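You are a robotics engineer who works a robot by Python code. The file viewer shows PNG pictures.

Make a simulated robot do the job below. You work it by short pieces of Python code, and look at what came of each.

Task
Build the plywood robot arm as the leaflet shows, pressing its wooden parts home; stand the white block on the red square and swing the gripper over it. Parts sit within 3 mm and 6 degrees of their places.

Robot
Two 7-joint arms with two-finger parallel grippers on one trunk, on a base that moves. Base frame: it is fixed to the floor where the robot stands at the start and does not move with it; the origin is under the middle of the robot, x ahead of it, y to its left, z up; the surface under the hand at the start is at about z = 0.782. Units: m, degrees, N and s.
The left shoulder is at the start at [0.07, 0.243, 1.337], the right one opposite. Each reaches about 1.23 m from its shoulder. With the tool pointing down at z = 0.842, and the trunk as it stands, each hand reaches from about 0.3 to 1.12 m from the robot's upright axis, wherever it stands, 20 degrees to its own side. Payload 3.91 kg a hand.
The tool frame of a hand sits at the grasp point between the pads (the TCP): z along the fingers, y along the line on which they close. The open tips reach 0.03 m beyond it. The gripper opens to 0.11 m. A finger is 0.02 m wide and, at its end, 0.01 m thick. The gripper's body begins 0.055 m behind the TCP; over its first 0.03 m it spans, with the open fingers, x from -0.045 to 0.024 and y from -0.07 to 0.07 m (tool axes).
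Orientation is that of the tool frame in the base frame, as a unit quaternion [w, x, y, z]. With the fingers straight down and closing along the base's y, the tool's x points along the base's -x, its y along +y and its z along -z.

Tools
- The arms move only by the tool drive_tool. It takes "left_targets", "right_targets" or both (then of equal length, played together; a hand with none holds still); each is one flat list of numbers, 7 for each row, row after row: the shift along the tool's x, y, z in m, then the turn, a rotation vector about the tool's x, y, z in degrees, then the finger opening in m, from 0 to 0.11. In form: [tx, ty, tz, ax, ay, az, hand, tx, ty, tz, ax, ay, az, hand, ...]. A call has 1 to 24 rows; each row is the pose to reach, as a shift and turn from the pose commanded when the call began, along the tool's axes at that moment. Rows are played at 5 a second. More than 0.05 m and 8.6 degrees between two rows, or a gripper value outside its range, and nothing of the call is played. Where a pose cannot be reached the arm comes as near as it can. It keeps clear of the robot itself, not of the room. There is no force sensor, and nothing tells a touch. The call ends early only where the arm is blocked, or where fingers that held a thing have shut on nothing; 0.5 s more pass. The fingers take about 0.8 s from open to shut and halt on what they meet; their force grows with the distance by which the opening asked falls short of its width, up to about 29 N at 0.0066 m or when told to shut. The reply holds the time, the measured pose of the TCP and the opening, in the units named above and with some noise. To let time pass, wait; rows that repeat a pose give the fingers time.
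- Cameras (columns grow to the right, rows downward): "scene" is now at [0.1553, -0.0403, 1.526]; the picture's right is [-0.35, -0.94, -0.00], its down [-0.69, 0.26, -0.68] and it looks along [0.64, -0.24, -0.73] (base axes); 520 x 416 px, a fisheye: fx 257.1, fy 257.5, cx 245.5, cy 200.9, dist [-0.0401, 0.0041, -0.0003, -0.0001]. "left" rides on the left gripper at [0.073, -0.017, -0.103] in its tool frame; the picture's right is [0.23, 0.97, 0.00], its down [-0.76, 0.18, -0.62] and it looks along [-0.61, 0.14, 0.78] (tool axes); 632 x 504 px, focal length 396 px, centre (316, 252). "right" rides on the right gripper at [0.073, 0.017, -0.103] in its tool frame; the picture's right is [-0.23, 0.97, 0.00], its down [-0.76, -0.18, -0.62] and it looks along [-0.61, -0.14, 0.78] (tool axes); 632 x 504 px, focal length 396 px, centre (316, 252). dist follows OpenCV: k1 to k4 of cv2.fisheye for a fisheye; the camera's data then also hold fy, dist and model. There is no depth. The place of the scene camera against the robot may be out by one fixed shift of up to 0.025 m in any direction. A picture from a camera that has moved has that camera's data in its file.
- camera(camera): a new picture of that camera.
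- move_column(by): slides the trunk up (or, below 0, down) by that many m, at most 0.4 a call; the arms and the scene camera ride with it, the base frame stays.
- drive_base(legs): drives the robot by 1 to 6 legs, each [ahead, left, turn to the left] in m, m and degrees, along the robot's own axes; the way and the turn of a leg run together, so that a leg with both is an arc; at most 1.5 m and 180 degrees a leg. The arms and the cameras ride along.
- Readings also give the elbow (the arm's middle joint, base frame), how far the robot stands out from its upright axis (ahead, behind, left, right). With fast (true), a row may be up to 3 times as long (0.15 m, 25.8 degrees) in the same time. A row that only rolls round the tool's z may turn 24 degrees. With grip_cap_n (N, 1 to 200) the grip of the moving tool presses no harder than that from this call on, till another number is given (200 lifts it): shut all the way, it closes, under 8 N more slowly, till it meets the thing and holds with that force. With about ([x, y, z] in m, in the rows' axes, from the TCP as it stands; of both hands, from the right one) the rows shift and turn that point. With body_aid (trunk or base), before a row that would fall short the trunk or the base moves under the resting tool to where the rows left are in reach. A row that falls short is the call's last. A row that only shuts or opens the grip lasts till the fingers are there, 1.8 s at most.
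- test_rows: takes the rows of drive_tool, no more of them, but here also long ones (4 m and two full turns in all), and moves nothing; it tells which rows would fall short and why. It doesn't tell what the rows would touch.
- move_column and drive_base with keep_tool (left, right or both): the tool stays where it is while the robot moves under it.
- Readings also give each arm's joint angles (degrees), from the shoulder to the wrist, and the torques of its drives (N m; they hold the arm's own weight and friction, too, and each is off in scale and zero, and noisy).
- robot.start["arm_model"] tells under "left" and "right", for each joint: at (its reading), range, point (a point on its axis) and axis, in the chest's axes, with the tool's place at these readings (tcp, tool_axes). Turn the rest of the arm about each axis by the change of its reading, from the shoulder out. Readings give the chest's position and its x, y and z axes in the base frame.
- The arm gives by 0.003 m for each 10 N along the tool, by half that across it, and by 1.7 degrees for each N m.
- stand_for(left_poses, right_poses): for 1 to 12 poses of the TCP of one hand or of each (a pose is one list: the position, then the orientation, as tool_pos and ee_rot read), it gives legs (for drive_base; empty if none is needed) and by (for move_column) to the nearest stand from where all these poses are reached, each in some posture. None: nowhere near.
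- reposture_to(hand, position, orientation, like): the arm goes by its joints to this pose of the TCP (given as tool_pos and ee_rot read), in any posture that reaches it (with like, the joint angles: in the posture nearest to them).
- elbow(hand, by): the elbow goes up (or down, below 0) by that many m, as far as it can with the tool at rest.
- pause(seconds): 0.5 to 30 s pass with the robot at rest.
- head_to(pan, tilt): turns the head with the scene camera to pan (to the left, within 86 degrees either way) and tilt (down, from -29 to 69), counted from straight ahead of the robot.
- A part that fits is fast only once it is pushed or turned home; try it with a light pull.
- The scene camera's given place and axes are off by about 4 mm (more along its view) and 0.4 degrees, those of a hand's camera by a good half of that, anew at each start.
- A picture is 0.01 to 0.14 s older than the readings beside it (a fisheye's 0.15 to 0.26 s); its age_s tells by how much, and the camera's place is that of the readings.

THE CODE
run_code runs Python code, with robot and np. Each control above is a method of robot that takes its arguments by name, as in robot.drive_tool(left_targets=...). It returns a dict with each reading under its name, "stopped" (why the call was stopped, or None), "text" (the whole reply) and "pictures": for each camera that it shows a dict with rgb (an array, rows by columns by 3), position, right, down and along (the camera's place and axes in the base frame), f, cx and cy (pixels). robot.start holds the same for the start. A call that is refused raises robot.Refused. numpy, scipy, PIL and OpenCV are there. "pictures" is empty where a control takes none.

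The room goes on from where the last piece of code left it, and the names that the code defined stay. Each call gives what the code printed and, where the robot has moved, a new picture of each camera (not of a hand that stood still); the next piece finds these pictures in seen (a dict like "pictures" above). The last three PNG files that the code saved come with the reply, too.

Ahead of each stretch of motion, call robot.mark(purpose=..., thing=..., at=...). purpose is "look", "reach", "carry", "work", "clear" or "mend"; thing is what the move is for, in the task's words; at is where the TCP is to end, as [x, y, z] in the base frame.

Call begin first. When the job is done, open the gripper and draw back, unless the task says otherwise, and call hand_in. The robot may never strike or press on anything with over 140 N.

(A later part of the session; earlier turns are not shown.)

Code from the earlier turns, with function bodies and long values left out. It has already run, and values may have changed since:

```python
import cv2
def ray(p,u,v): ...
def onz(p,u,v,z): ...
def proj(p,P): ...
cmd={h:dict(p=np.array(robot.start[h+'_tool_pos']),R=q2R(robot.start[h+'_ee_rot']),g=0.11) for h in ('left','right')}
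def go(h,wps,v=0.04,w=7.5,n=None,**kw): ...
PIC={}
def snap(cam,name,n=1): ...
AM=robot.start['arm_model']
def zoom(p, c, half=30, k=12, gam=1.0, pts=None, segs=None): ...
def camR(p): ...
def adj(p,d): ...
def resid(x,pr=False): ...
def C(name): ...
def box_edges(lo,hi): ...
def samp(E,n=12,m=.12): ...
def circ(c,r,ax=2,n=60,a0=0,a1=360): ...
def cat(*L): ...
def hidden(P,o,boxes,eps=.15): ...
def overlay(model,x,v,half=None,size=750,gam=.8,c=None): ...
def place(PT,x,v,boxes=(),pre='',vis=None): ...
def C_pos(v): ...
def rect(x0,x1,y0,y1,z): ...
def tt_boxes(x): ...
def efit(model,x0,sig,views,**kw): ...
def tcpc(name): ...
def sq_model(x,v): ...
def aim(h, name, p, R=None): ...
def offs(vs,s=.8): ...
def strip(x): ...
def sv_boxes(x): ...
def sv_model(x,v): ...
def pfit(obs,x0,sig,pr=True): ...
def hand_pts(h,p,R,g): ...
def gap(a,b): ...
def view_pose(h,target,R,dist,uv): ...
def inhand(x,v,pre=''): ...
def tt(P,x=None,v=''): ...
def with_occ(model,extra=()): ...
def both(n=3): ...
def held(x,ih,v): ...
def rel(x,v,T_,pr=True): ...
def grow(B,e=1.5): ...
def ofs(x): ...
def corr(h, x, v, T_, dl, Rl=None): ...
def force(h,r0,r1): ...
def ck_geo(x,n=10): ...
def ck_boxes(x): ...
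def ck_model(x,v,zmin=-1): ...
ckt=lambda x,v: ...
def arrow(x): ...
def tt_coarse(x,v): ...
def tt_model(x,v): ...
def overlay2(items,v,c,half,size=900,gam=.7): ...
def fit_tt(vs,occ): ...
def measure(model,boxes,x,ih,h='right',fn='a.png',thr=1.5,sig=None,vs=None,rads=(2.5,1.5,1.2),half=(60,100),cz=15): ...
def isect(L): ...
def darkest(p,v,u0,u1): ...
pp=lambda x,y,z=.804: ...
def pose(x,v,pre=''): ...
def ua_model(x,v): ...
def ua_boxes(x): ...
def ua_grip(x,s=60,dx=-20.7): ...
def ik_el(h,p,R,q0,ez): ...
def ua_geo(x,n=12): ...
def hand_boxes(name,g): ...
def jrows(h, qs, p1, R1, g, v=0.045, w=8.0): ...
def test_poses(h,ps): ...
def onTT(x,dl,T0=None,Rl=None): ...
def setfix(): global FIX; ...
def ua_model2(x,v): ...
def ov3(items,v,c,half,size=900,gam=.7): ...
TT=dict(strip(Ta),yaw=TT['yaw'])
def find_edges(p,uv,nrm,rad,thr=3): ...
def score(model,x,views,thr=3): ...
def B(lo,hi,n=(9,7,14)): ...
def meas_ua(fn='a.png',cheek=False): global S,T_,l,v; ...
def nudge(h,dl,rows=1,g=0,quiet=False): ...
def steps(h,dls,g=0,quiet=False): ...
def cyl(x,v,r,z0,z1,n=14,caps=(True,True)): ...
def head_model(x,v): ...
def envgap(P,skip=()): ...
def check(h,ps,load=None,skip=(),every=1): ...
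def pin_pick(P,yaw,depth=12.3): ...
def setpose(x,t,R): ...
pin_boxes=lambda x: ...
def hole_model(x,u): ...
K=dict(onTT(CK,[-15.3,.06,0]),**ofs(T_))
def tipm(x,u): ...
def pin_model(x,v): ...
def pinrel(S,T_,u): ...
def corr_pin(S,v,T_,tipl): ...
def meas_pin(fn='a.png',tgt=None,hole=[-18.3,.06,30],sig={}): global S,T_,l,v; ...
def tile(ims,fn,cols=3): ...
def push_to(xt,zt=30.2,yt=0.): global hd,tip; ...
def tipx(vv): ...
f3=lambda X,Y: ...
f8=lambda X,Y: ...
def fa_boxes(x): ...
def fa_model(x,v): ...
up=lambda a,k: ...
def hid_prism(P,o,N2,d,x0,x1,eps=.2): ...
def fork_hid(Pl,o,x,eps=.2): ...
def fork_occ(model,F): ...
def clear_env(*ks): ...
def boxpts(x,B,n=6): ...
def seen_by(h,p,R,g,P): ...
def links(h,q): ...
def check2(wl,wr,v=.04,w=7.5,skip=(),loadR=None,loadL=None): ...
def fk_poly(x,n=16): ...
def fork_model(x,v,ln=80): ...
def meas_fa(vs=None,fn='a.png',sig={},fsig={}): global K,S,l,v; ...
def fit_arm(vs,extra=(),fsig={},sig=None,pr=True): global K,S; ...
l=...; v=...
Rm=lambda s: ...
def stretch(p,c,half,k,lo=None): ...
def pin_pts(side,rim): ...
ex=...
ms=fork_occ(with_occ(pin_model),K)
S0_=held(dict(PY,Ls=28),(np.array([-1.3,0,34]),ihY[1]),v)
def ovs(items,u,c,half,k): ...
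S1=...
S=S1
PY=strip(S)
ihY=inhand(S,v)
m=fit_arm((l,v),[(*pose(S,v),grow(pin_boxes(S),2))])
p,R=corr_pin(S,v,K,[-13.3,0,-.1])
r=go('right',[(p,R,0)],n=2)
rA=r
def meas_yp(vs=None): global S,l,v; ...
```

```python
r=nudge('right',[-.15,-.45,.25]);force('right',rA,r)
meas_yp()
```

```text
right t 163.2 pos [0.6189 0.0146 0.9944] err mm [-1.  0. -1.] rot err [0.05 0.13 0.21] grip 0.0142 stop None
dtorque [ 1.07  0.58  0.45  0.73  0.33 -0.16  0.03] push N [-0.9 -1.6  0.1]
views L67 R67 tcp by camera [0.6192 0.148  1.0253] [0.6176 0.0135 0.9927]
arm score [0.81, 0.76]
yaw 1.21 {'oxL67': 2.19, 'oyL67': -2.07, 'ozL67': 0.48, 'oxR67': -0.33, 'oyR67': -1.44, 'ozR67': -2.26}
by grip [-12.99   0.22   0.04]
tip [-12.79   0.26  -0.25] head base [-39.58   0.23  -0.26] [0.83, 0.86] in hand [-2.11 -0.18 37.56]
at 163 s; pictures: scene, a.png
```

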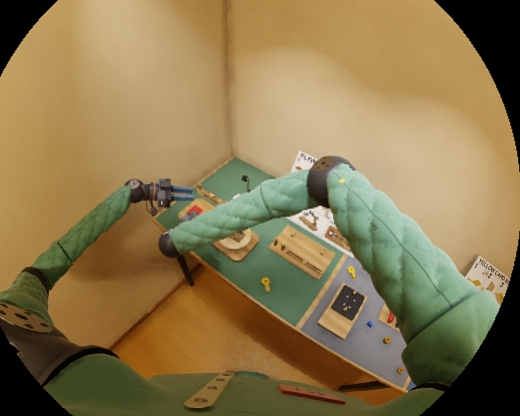

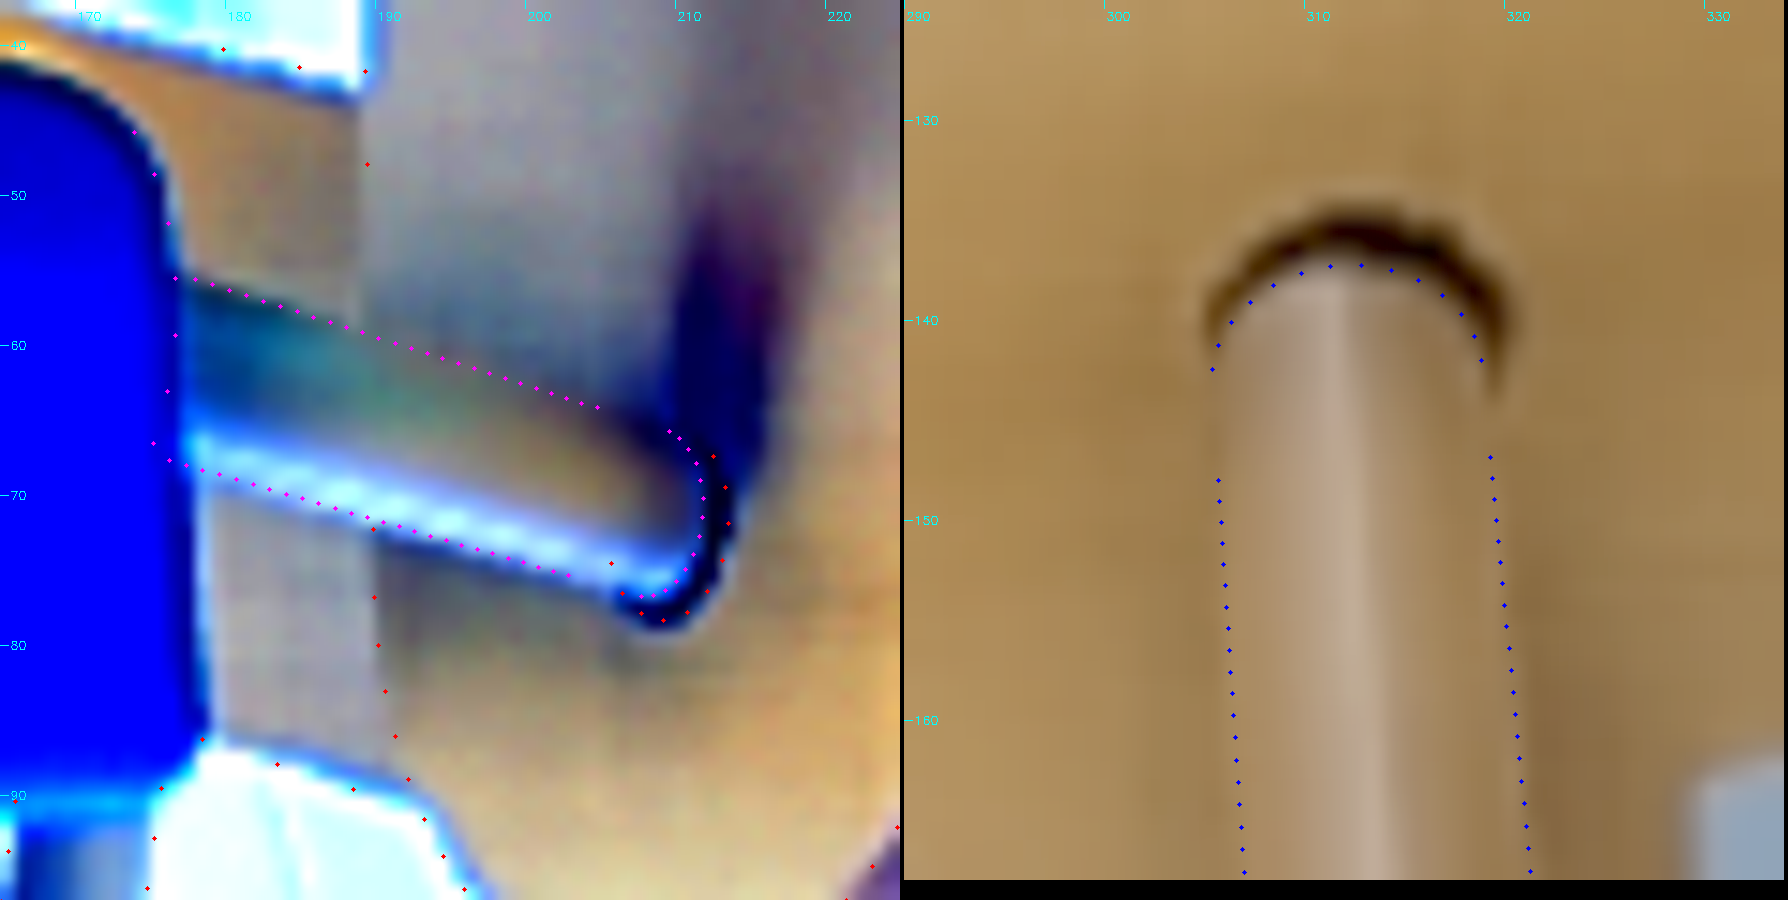

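```python
r=steps('right',[[.7,-.2,.15],[1.4,-.25,.15],[2.1,-.25,.15]]);force('right',rA,r)
meas_yp()
```

```text
right t 164.0 pos [0.6212 0.0152 0.9961] err mm [-0.8  0.8  0.6] rot err [ 0.01  0.04 -0.12] grip 0.0142 stop None
dtorque [ 0.26 -0.69  0.02  1.23  0.09  0.01 -0.16] push N [-1.7 -0.4  0.2]
views L68 R68 tcp by camera [0.6193 0.1478 1.0254] [0.6202 0.0157 0.9944]
arm score [0.78, 0.74]
yaw 1.15 {'oxL68': 2.21, 'oyL68': -2.0, 'ozL68': 0.47, 'oxR68': 0.27, 'oyR68': 0.59, 'ozR68': -1.39}
by grip [-10.98   0.19   0.81]
tip [-10.66   0.25   0.46] head base [-37.45   0.24   0.46] [0.87, 0.84] in hand [-2.14 -0.2  37.69]
at 164 s; pictures: scene, a.png
```

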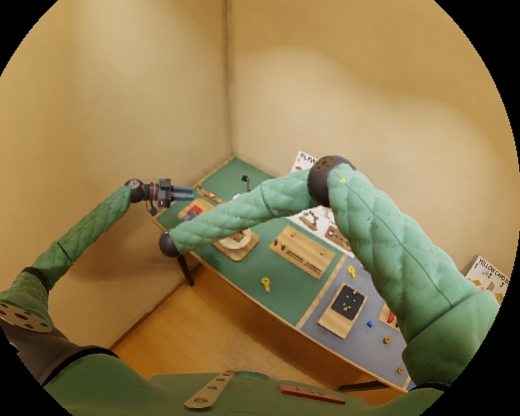

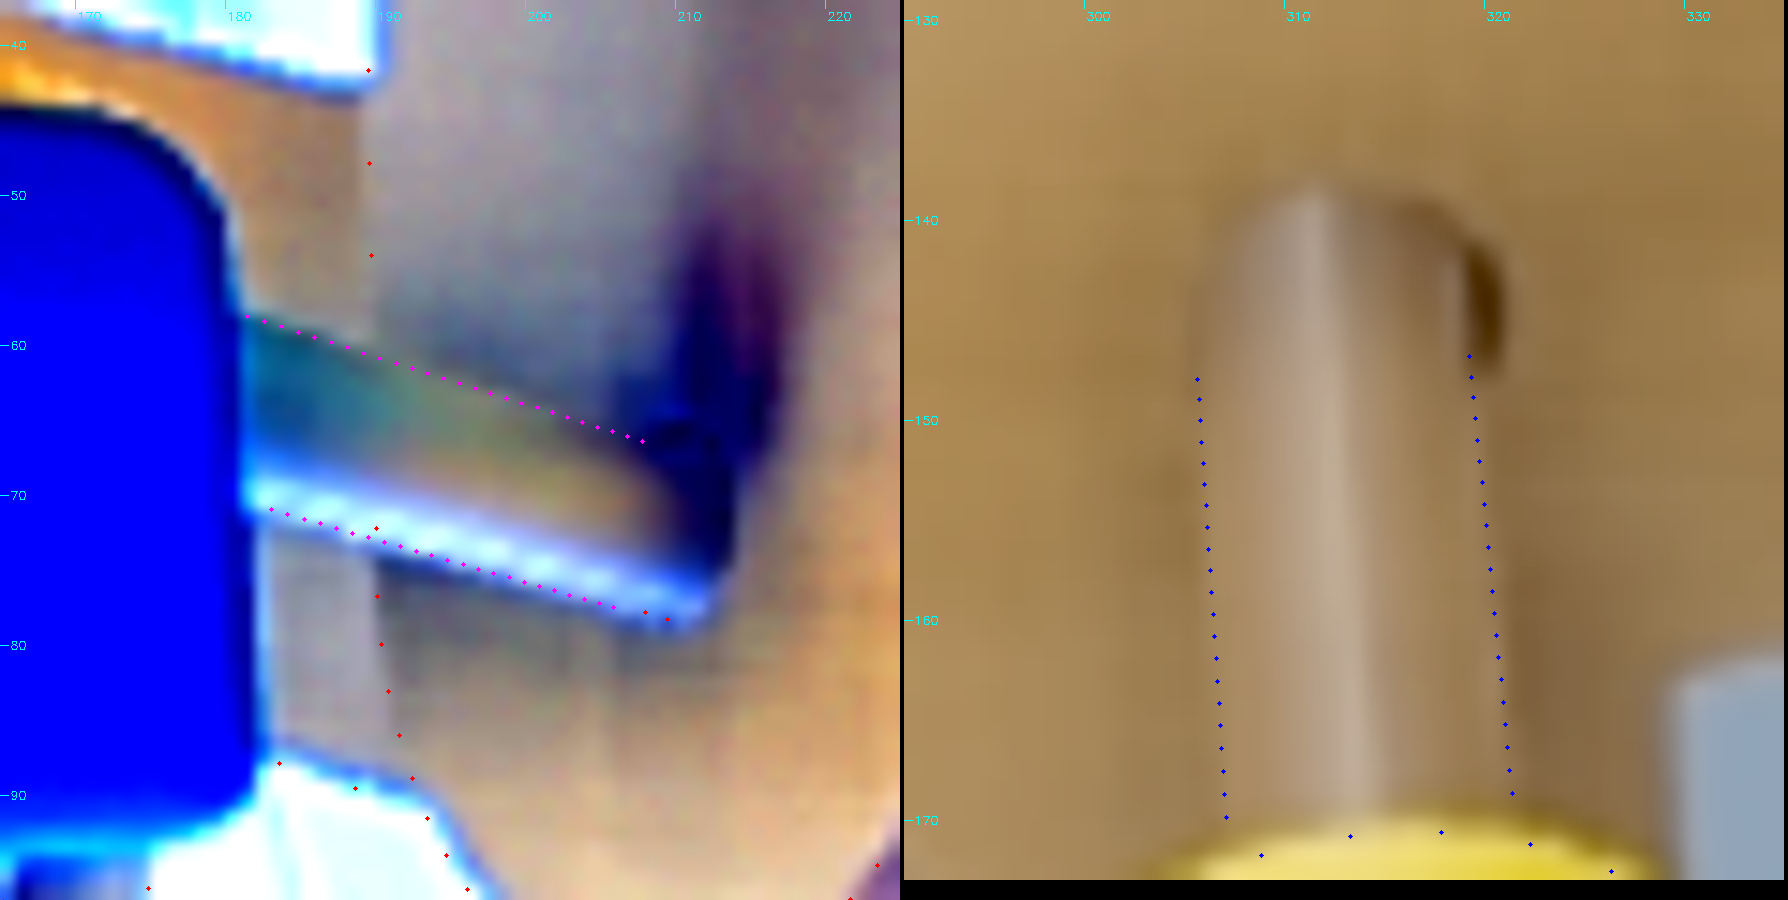

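```python
TT['yaw']=1.0;setfix()
r=steps('right',[[1.5,-.2,-.35],[3,-.2,-.4],[4.5,-.2,-.4],[6,-.2,-.4],[7,-.2,-.4]]);force('right',rA,r)
meas_yp()
```

```text
right t 165.2 pos [0.6291 0.0152 0.995 ] err mm [ 0.1  0.9 -0.1] rot err [0.03 0.13 0.04] grip 0.0142 stop None
dtorque [ 0.96 -0.26  0.15  1.16  0.02  0.02 -0.16] push N [-1.3 -0.1  0.4]
views L69 R69 tcp by camera [0.6193 0.1479 1.0252] [0.6267 0.0151 0.9932]
arm score [0.81, 0.77]
yaw 1.04 {'oxL69': 2.28, 'oyL69': -2.07, 'ozL69': 0.36, 'oxR69': -0.42, 'oyR69': -0.12, 'ozR69': -2.05}
by grip [-3.76  0.21  0.36]
tip [-3.6   0.23  0.2 ] head base [-30.39   0.15   0.17] [0.84, 0.75] in hand [-2.   -0.16 37.5 ]
at 165 s; pictures: scene, right, a.png
```

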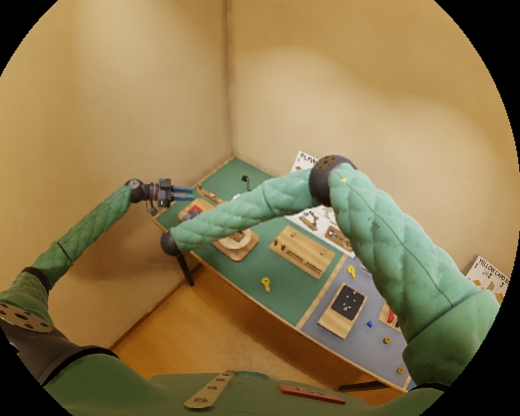

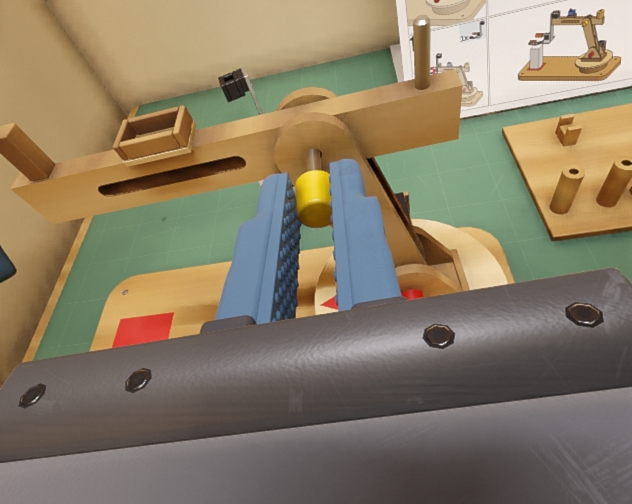

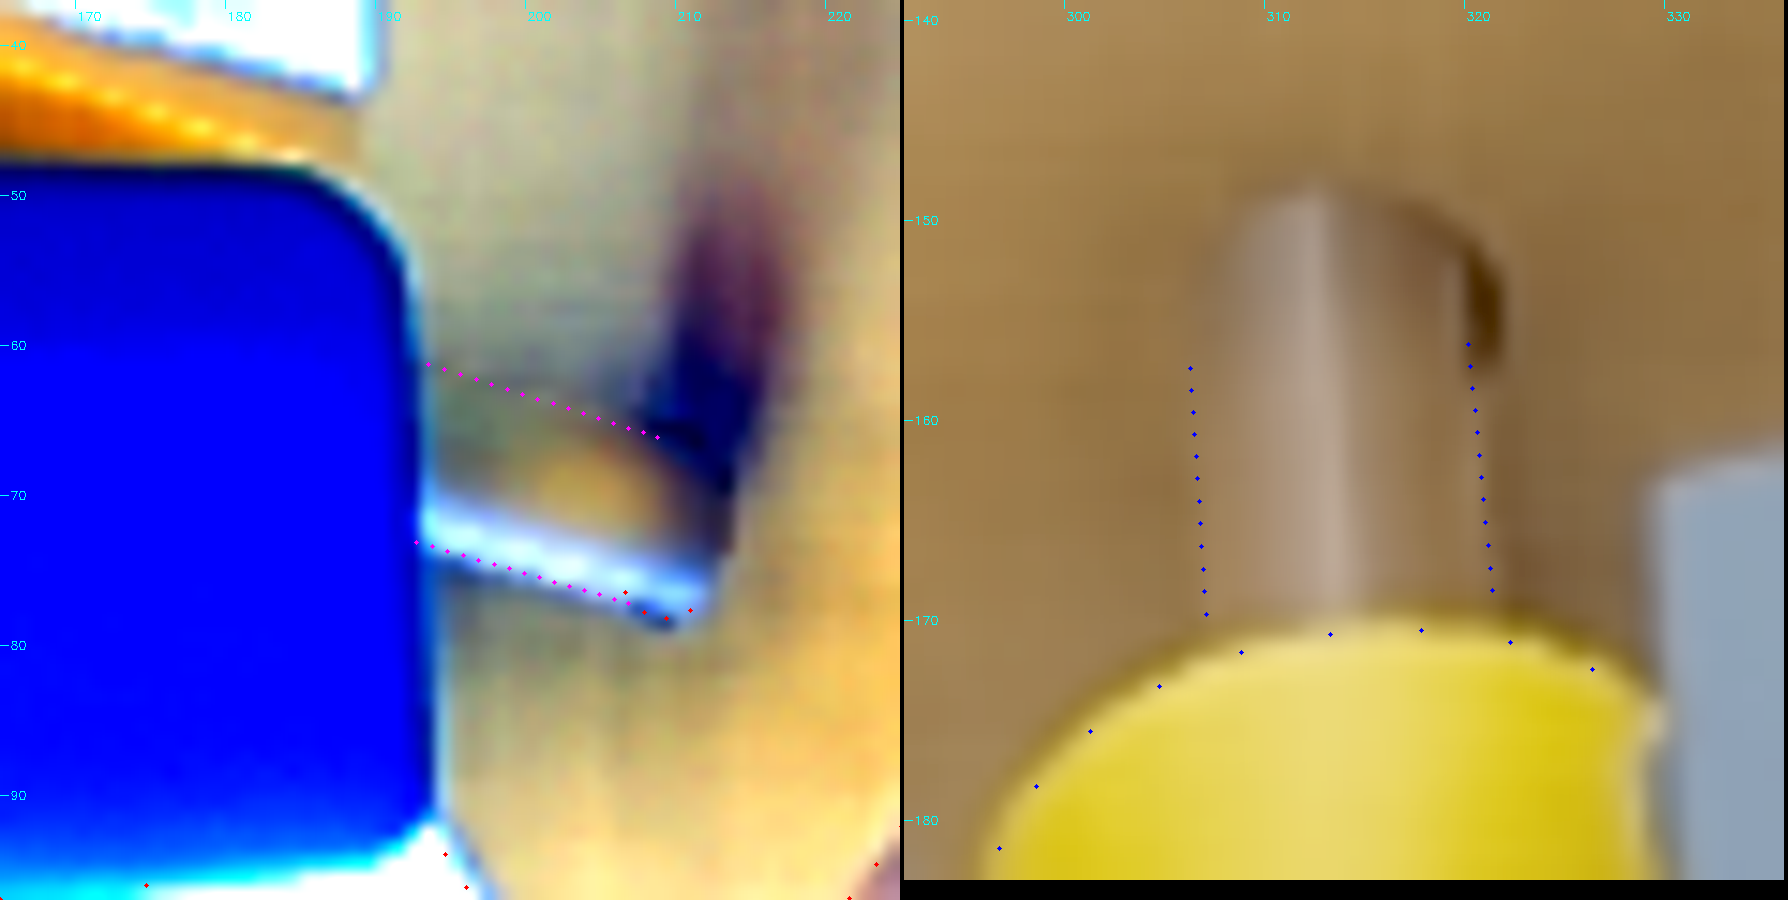

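```python
r=steps('right',[[2,-.2,-.1],[5,-.25,-.15],[8,-.25,-.15],[10,-.25,-.15],[12,-.25,-.15]]);force('right',rA,r)
meas_yp()
```

```text
right t 166.5 pos [0.6402 0.0139 0.9952] err mm [-0.8 -0.4  0.2] rot err [0.03 0.13 0.04] grip 0.0142 stop None
dtorque [ 1.34  0.94  0.64  0.63  0.13  0.03 -0.16] push N [-0.4 -0.2 -0. ]
views L70 R70 tcp by camera [0.6193 0.1479 1.0254] [0.6389 0.0141 0.9925]
arm score [0.8, 0.82]
yaw 1.06 {'oxL70': 2.24, 'oyL70': -2.07, 'ozL70': 0.42, 'oxR70': -0.22, 'oyR70': -0.65, 'ozR70': -3.08}
by grip [ 8.18 -0.41  0.54]
tip [ 8.08 -0.29  0.7 ] head base [-18.7   -0.37   0.72] [0.0, 0.73] in hand [-1.77 -0.27 37.17]
at 167 s; pictures: scene, right, a.png
```

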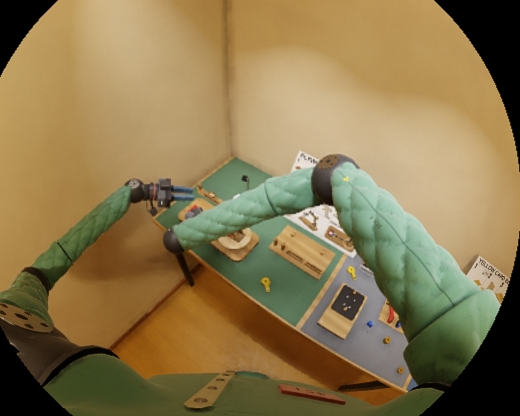

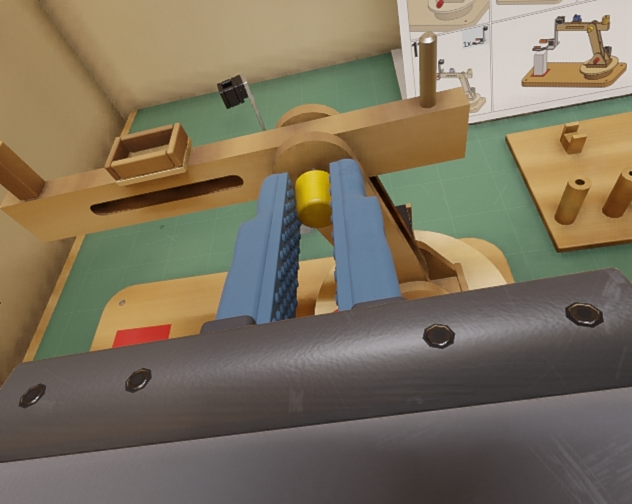

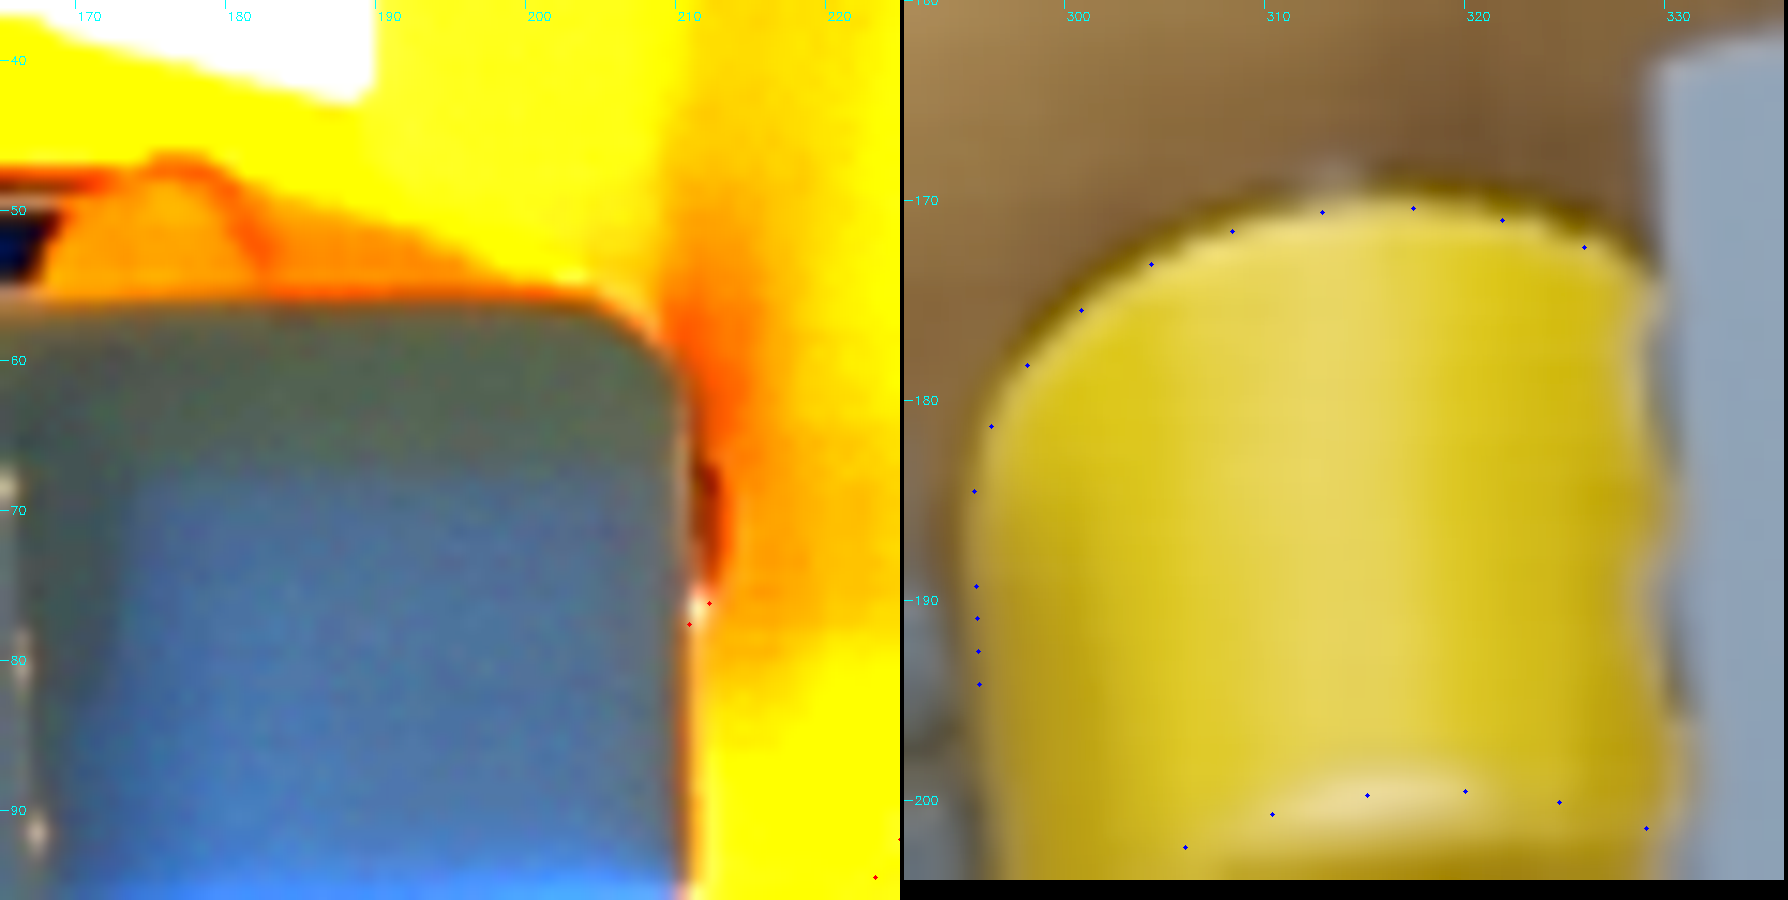

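```python
robot.mark(purpose='work',thing='yellow pin',at=[float(a) for a in cmd['right']['p']+[.008,0,0]])
r=steps('right',[[2.5,.15,-.05],[5,.2,-.1],[7,.2,-.1],[8.4,.2,-.1]]);force('right',rA,r)
meas_yp();tile([PIC[l]['rgb'],PIC[v]['rgb']],'b.png')
```

```text
right t 167.6 pos [0.6467 0.0152 0.9947] err mm [-2.7  0.6 -0.2] rot err [0.03 0.13 0.04] grip 0.0142 stop None
dtorque [ 2.1   1.64  0.38 -0.57  0.18  0.19 -0.27] push N [ 1.6  0.4 -1.1]
views L71 R71 tcp by camera [0.619  0.148  1.0255] [0.6466 0.0153 0.9928]
arm score [0.78, 0.83]
yaw 0.74 {'oxL71': 2.42, 'oyL71': -2.06, 'ozL71': 0.46, 'oxR71': 0.65, 'oyR71': 0.13, 'ozR71': -2.46}
by grip [15.05 -0.08  0.36]
tip [14.89  0.03  0.52] head base [-11.9   -0.21   0.46] [1.0, 0.6] in hand [-1.78 -0.25 37.11]
at 168 s; pictures: scene, right, a.png, b.png
```

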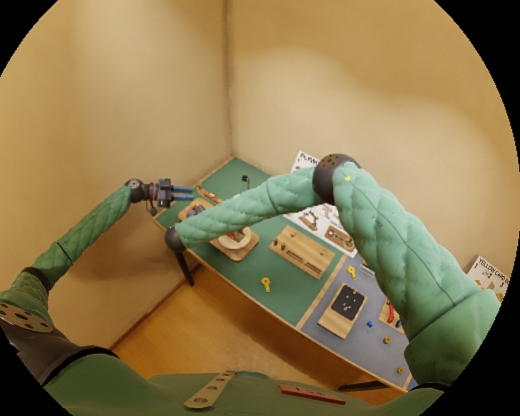

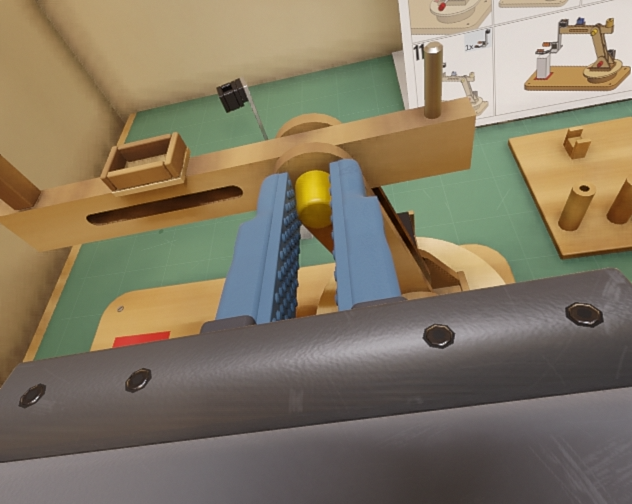

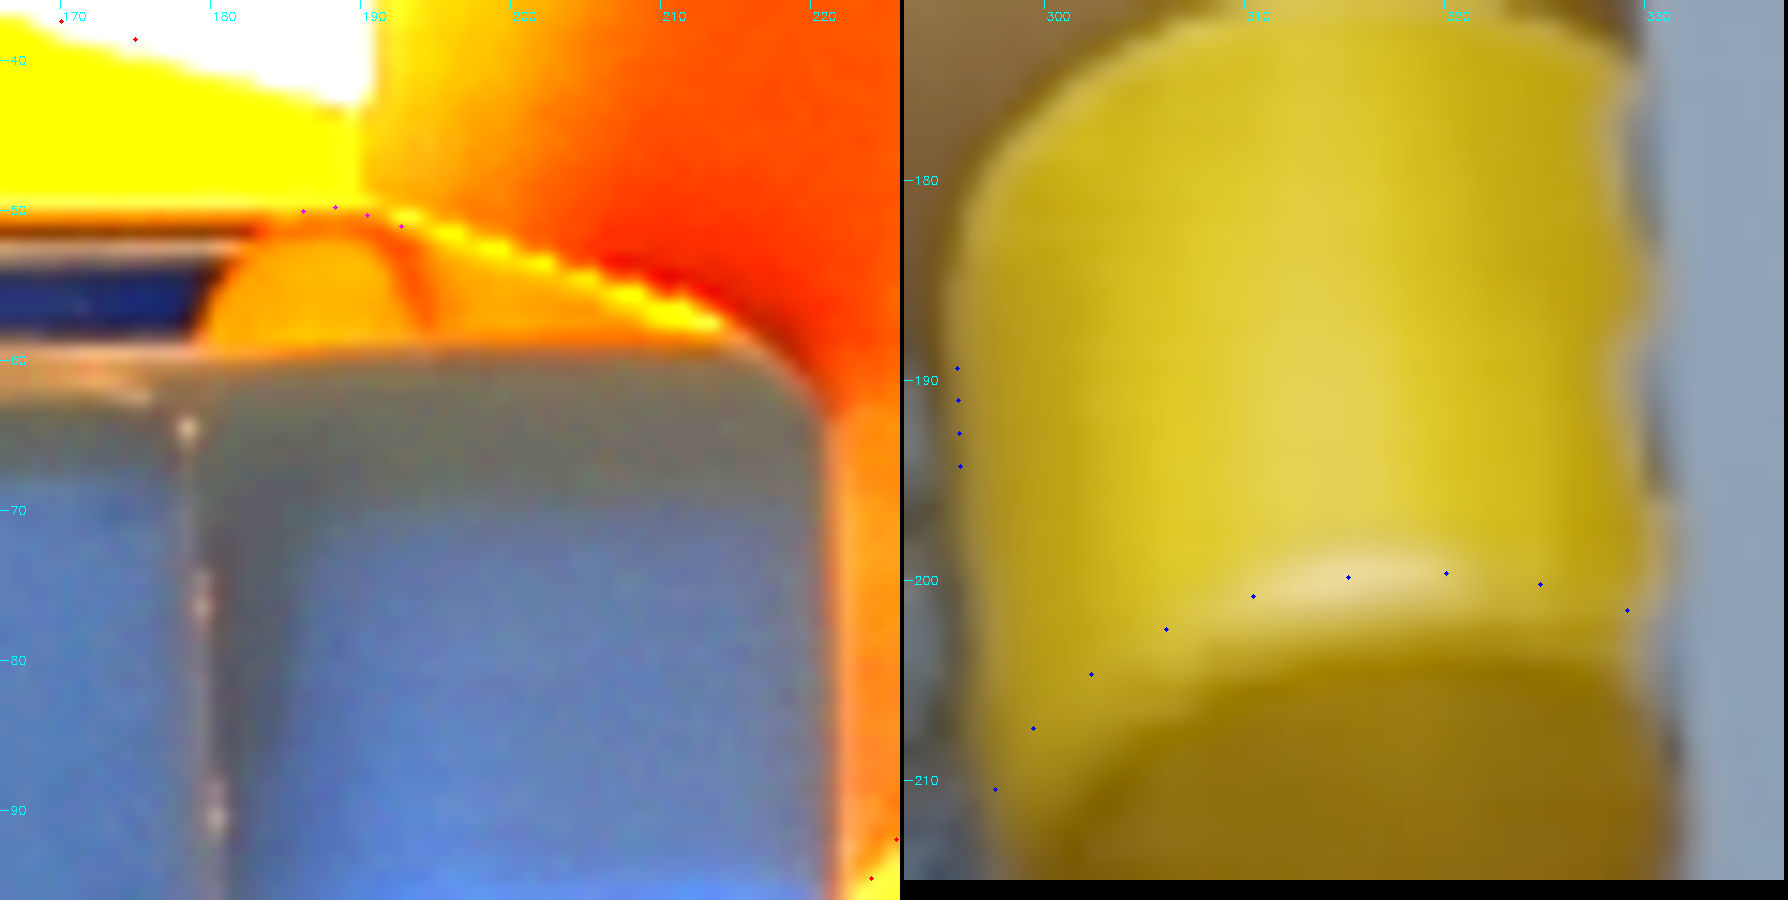

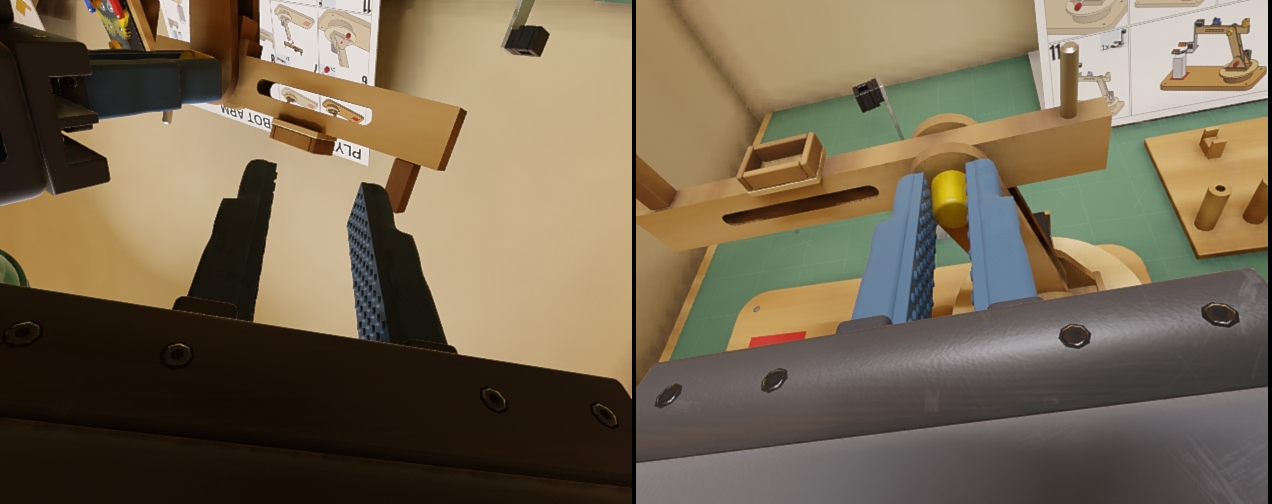

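```python
Bp=np.array([.687,-.672,.795]);Wp=np.array([.662,-.769,.795]);cand=[]
for k,p in PIC.items():
    for nm,P in(('B',Bp),('W',Wp)):
        d=(P-np.array(p['position']))@np.array(p['along']);q=proj(p,P)[0]
        if d>0 and 5<q[0]<627 and 5<q[1]<340 and k[0]=='R': cand.append((k,nm,q.round(),round(d,2)))
print(cand)
snap('scene','s8',6)
ims=[zoom(PIC[k],proj(PIC[k],P)[0],25,12,.8) for P in(Bp,Wp) for k in('R25','R0','s8')];tile(ims,'a.png')
tile([PIC['R25']['rgb'],PIC['R0']['rgb'],zoom(PIC['s8'],(370,320),60,5)],'b.png')
```

```text
[('R0', 'B', array([139., 195.]), np.float64(0.44)), ('R0', 'W', array([ 47., 193.]), np.float64(0.43)), ('R25', 'B', array([444., 121.]), np.float64(0.35))]
at 168 s; pictures: a.png, b.png
```

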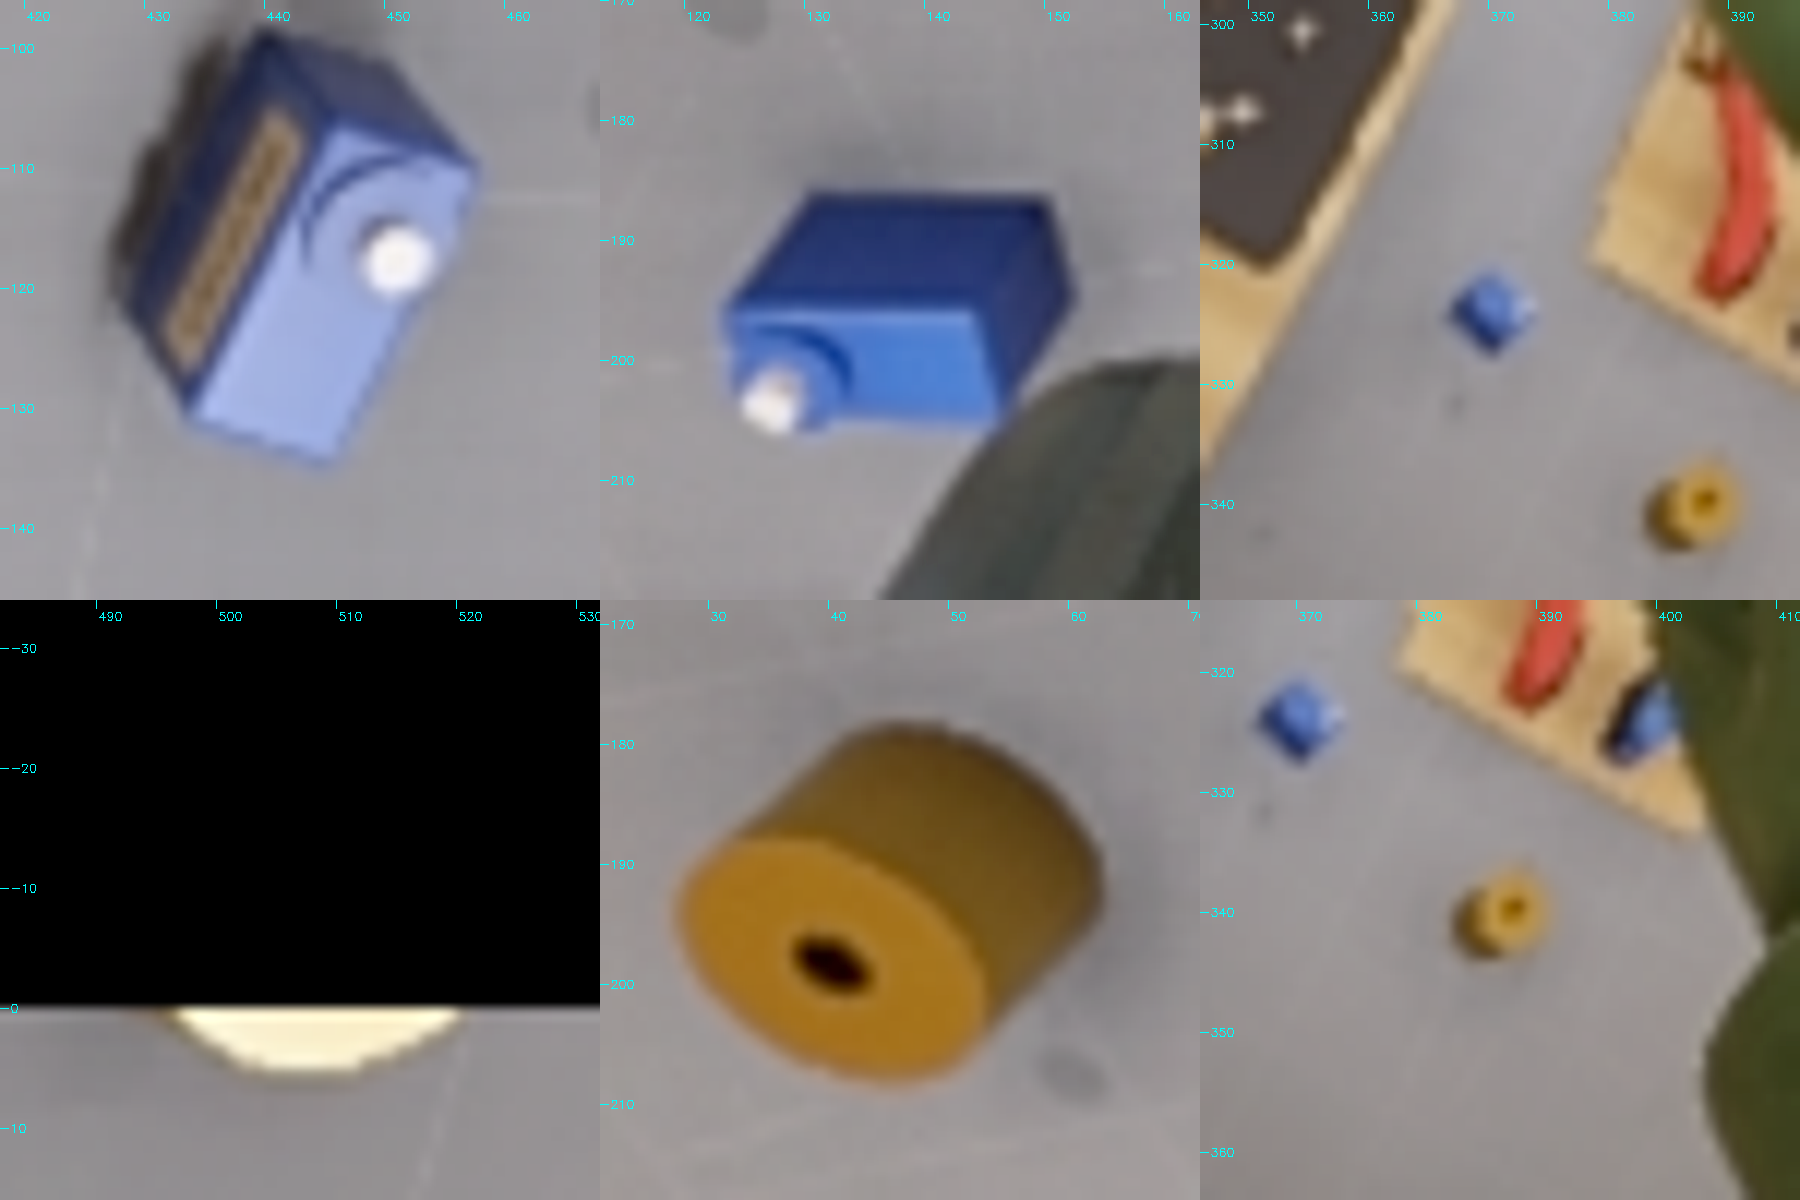

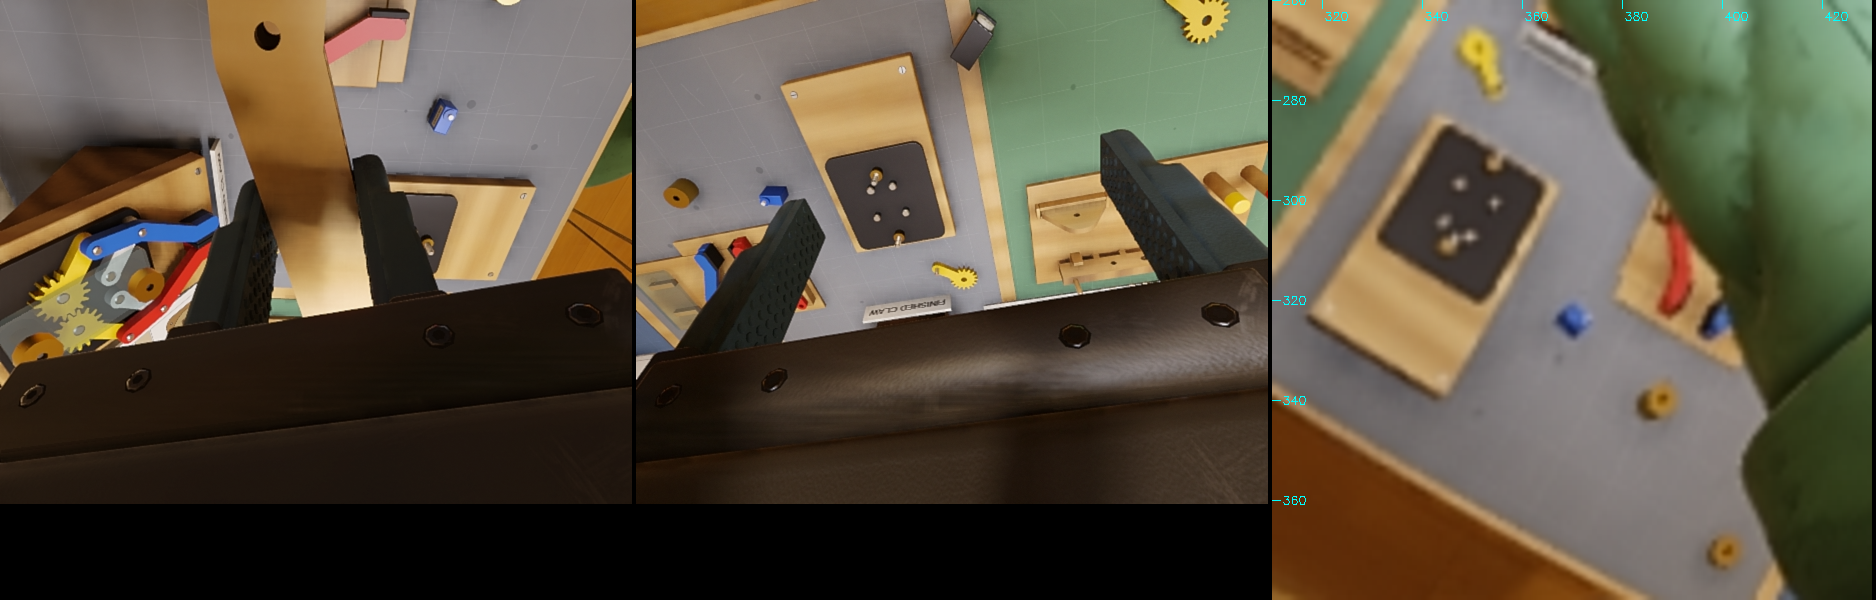

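```python
BS=pfit([('R25','[-w,l,h]',(445.5,105.5)),('R25','[w,l,h]',(458,110)),('R25','[w,-l,h]',(446,135)),('R25','[-w,-l,h]',(433.5,131)),('R25','[-w,l,0]',(439.5,98)),
 ('R0','[w,l,h]',(123,195.5)),('R0','[w,-l,h]',(144.2,195.7)),('R0','[-w,-l,h]',(146.3,205.3)),('R0','[w,l,0]',(130.3,186)),('R0','[w,-l,0]',(150.5,186.3))],dict(x=687,y=-672,z=782,yaw=170,w=6,l=11.5,h=22),dict(x=10,y=10,z=2,yaw=30,w=2,l=2,h=5,**offs(['R25','R0'],1.5)))
def bs_boxes(x): return [([-x['w'],-x['l'],0],[x['w'],x['l'],x['h']])]
def bs_model(x,v):
    B=bs_boxes(x);return place(samp(box_edges(*B[0]),10,.15),x,v,B+[([-6,x['l']-12,x['h']],[6,x['l'],x['h']+4])])
BS=efit(bs_model,BS,dict(x=1,y=1,z=1,yaw=2,w=.5,l=.5,h=1,**offs(['R25','R0'],1.5)),['R25','R0'],rads=(2,1.5,1.2))
def wt_model(x,v):
    PT,vis=cyl(x,v,x['r'],0,x['h']);return place(cat(PT,circ([0,0,x['h']],x['ri'],2,20)),x,v,vis=np.r_[vis,np.ones(20,bool)])
p_=onz(C('R0'),40.3,198.5,.804)*1000
WT=efit(wt_model,dict(x=p_[0],y=p_[1],z=782,r=13,h=22,ri=3.6),dict(x=3,y=3,r=1,h=3,ri=1),['R0'],rads=(3,2,1.5,1.2))
tile([ov3([(bs_model,BS)],'R25',(443,117),25,600),ov3([(bs_model,BS)],'R0',(138,195),25,600),ov3([(wt_model,WT)],'R0',(45,193),25,600)],'a.png')
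tile([zoom(PIC['R66'],(158,122),50,9,.8),zoom(PIC['R52'],(326,222),45,10,.8)],'b.png');print(AM['right']['range'])
```

```text
x=687.42(1.14) y=-674.89(1.18) z=780.96(1.46) yaw=165.33(0.76) w=5.96(0.19) l=11.32(0.16) h=21.06(0.69) oxR25=-0.42(1.19) oyR25=-1.00(1.25) ozR25=-0.07(1.44) oxR0=0.43(1.19) oyR0=0.94(1.25) ozR0=-0.51(1.40)
 res [ 0.   0.4  0.3 -0.2 -0.2 -0.3 -0.   0.1 -0.1  0.1 -0.  -0.1 -0.1  0.2  0.4  0.  -0.2 -0.1 -0.1  0. ]
x=687.46(0.75) y=-674.90(0.76) z=780.80(0.90) yaw=163.92(1.07) w=5.69(0.15) l=11.10(0.12) h=21.68(0.47) oxR25=-0.26(0.85) oyR25=-1.31(0.87) ozR25=-0.18(1.36) oxR0=0.35(0.89) oyR0=1.22(1.00) ozR0=-0.77(1.27)
{'R25': (77, 0.14), 'R0': (65, 0.07)}
x=661.24(0.21) y=-770.46(0.41) r=12.72(0.12) h=21.78(0.50) ri=3.02(0.21)
{'R0': (90, 0.07)}
[[-66.0, 170.0], [-23.0, 147.0], [-147.0, 147.0], [2.0, 144.0], [-164.0, 164.0], [-115.0, 115.0], [-172.0, 172.0]]
at 168 s; pictures: a.png, b.png
```

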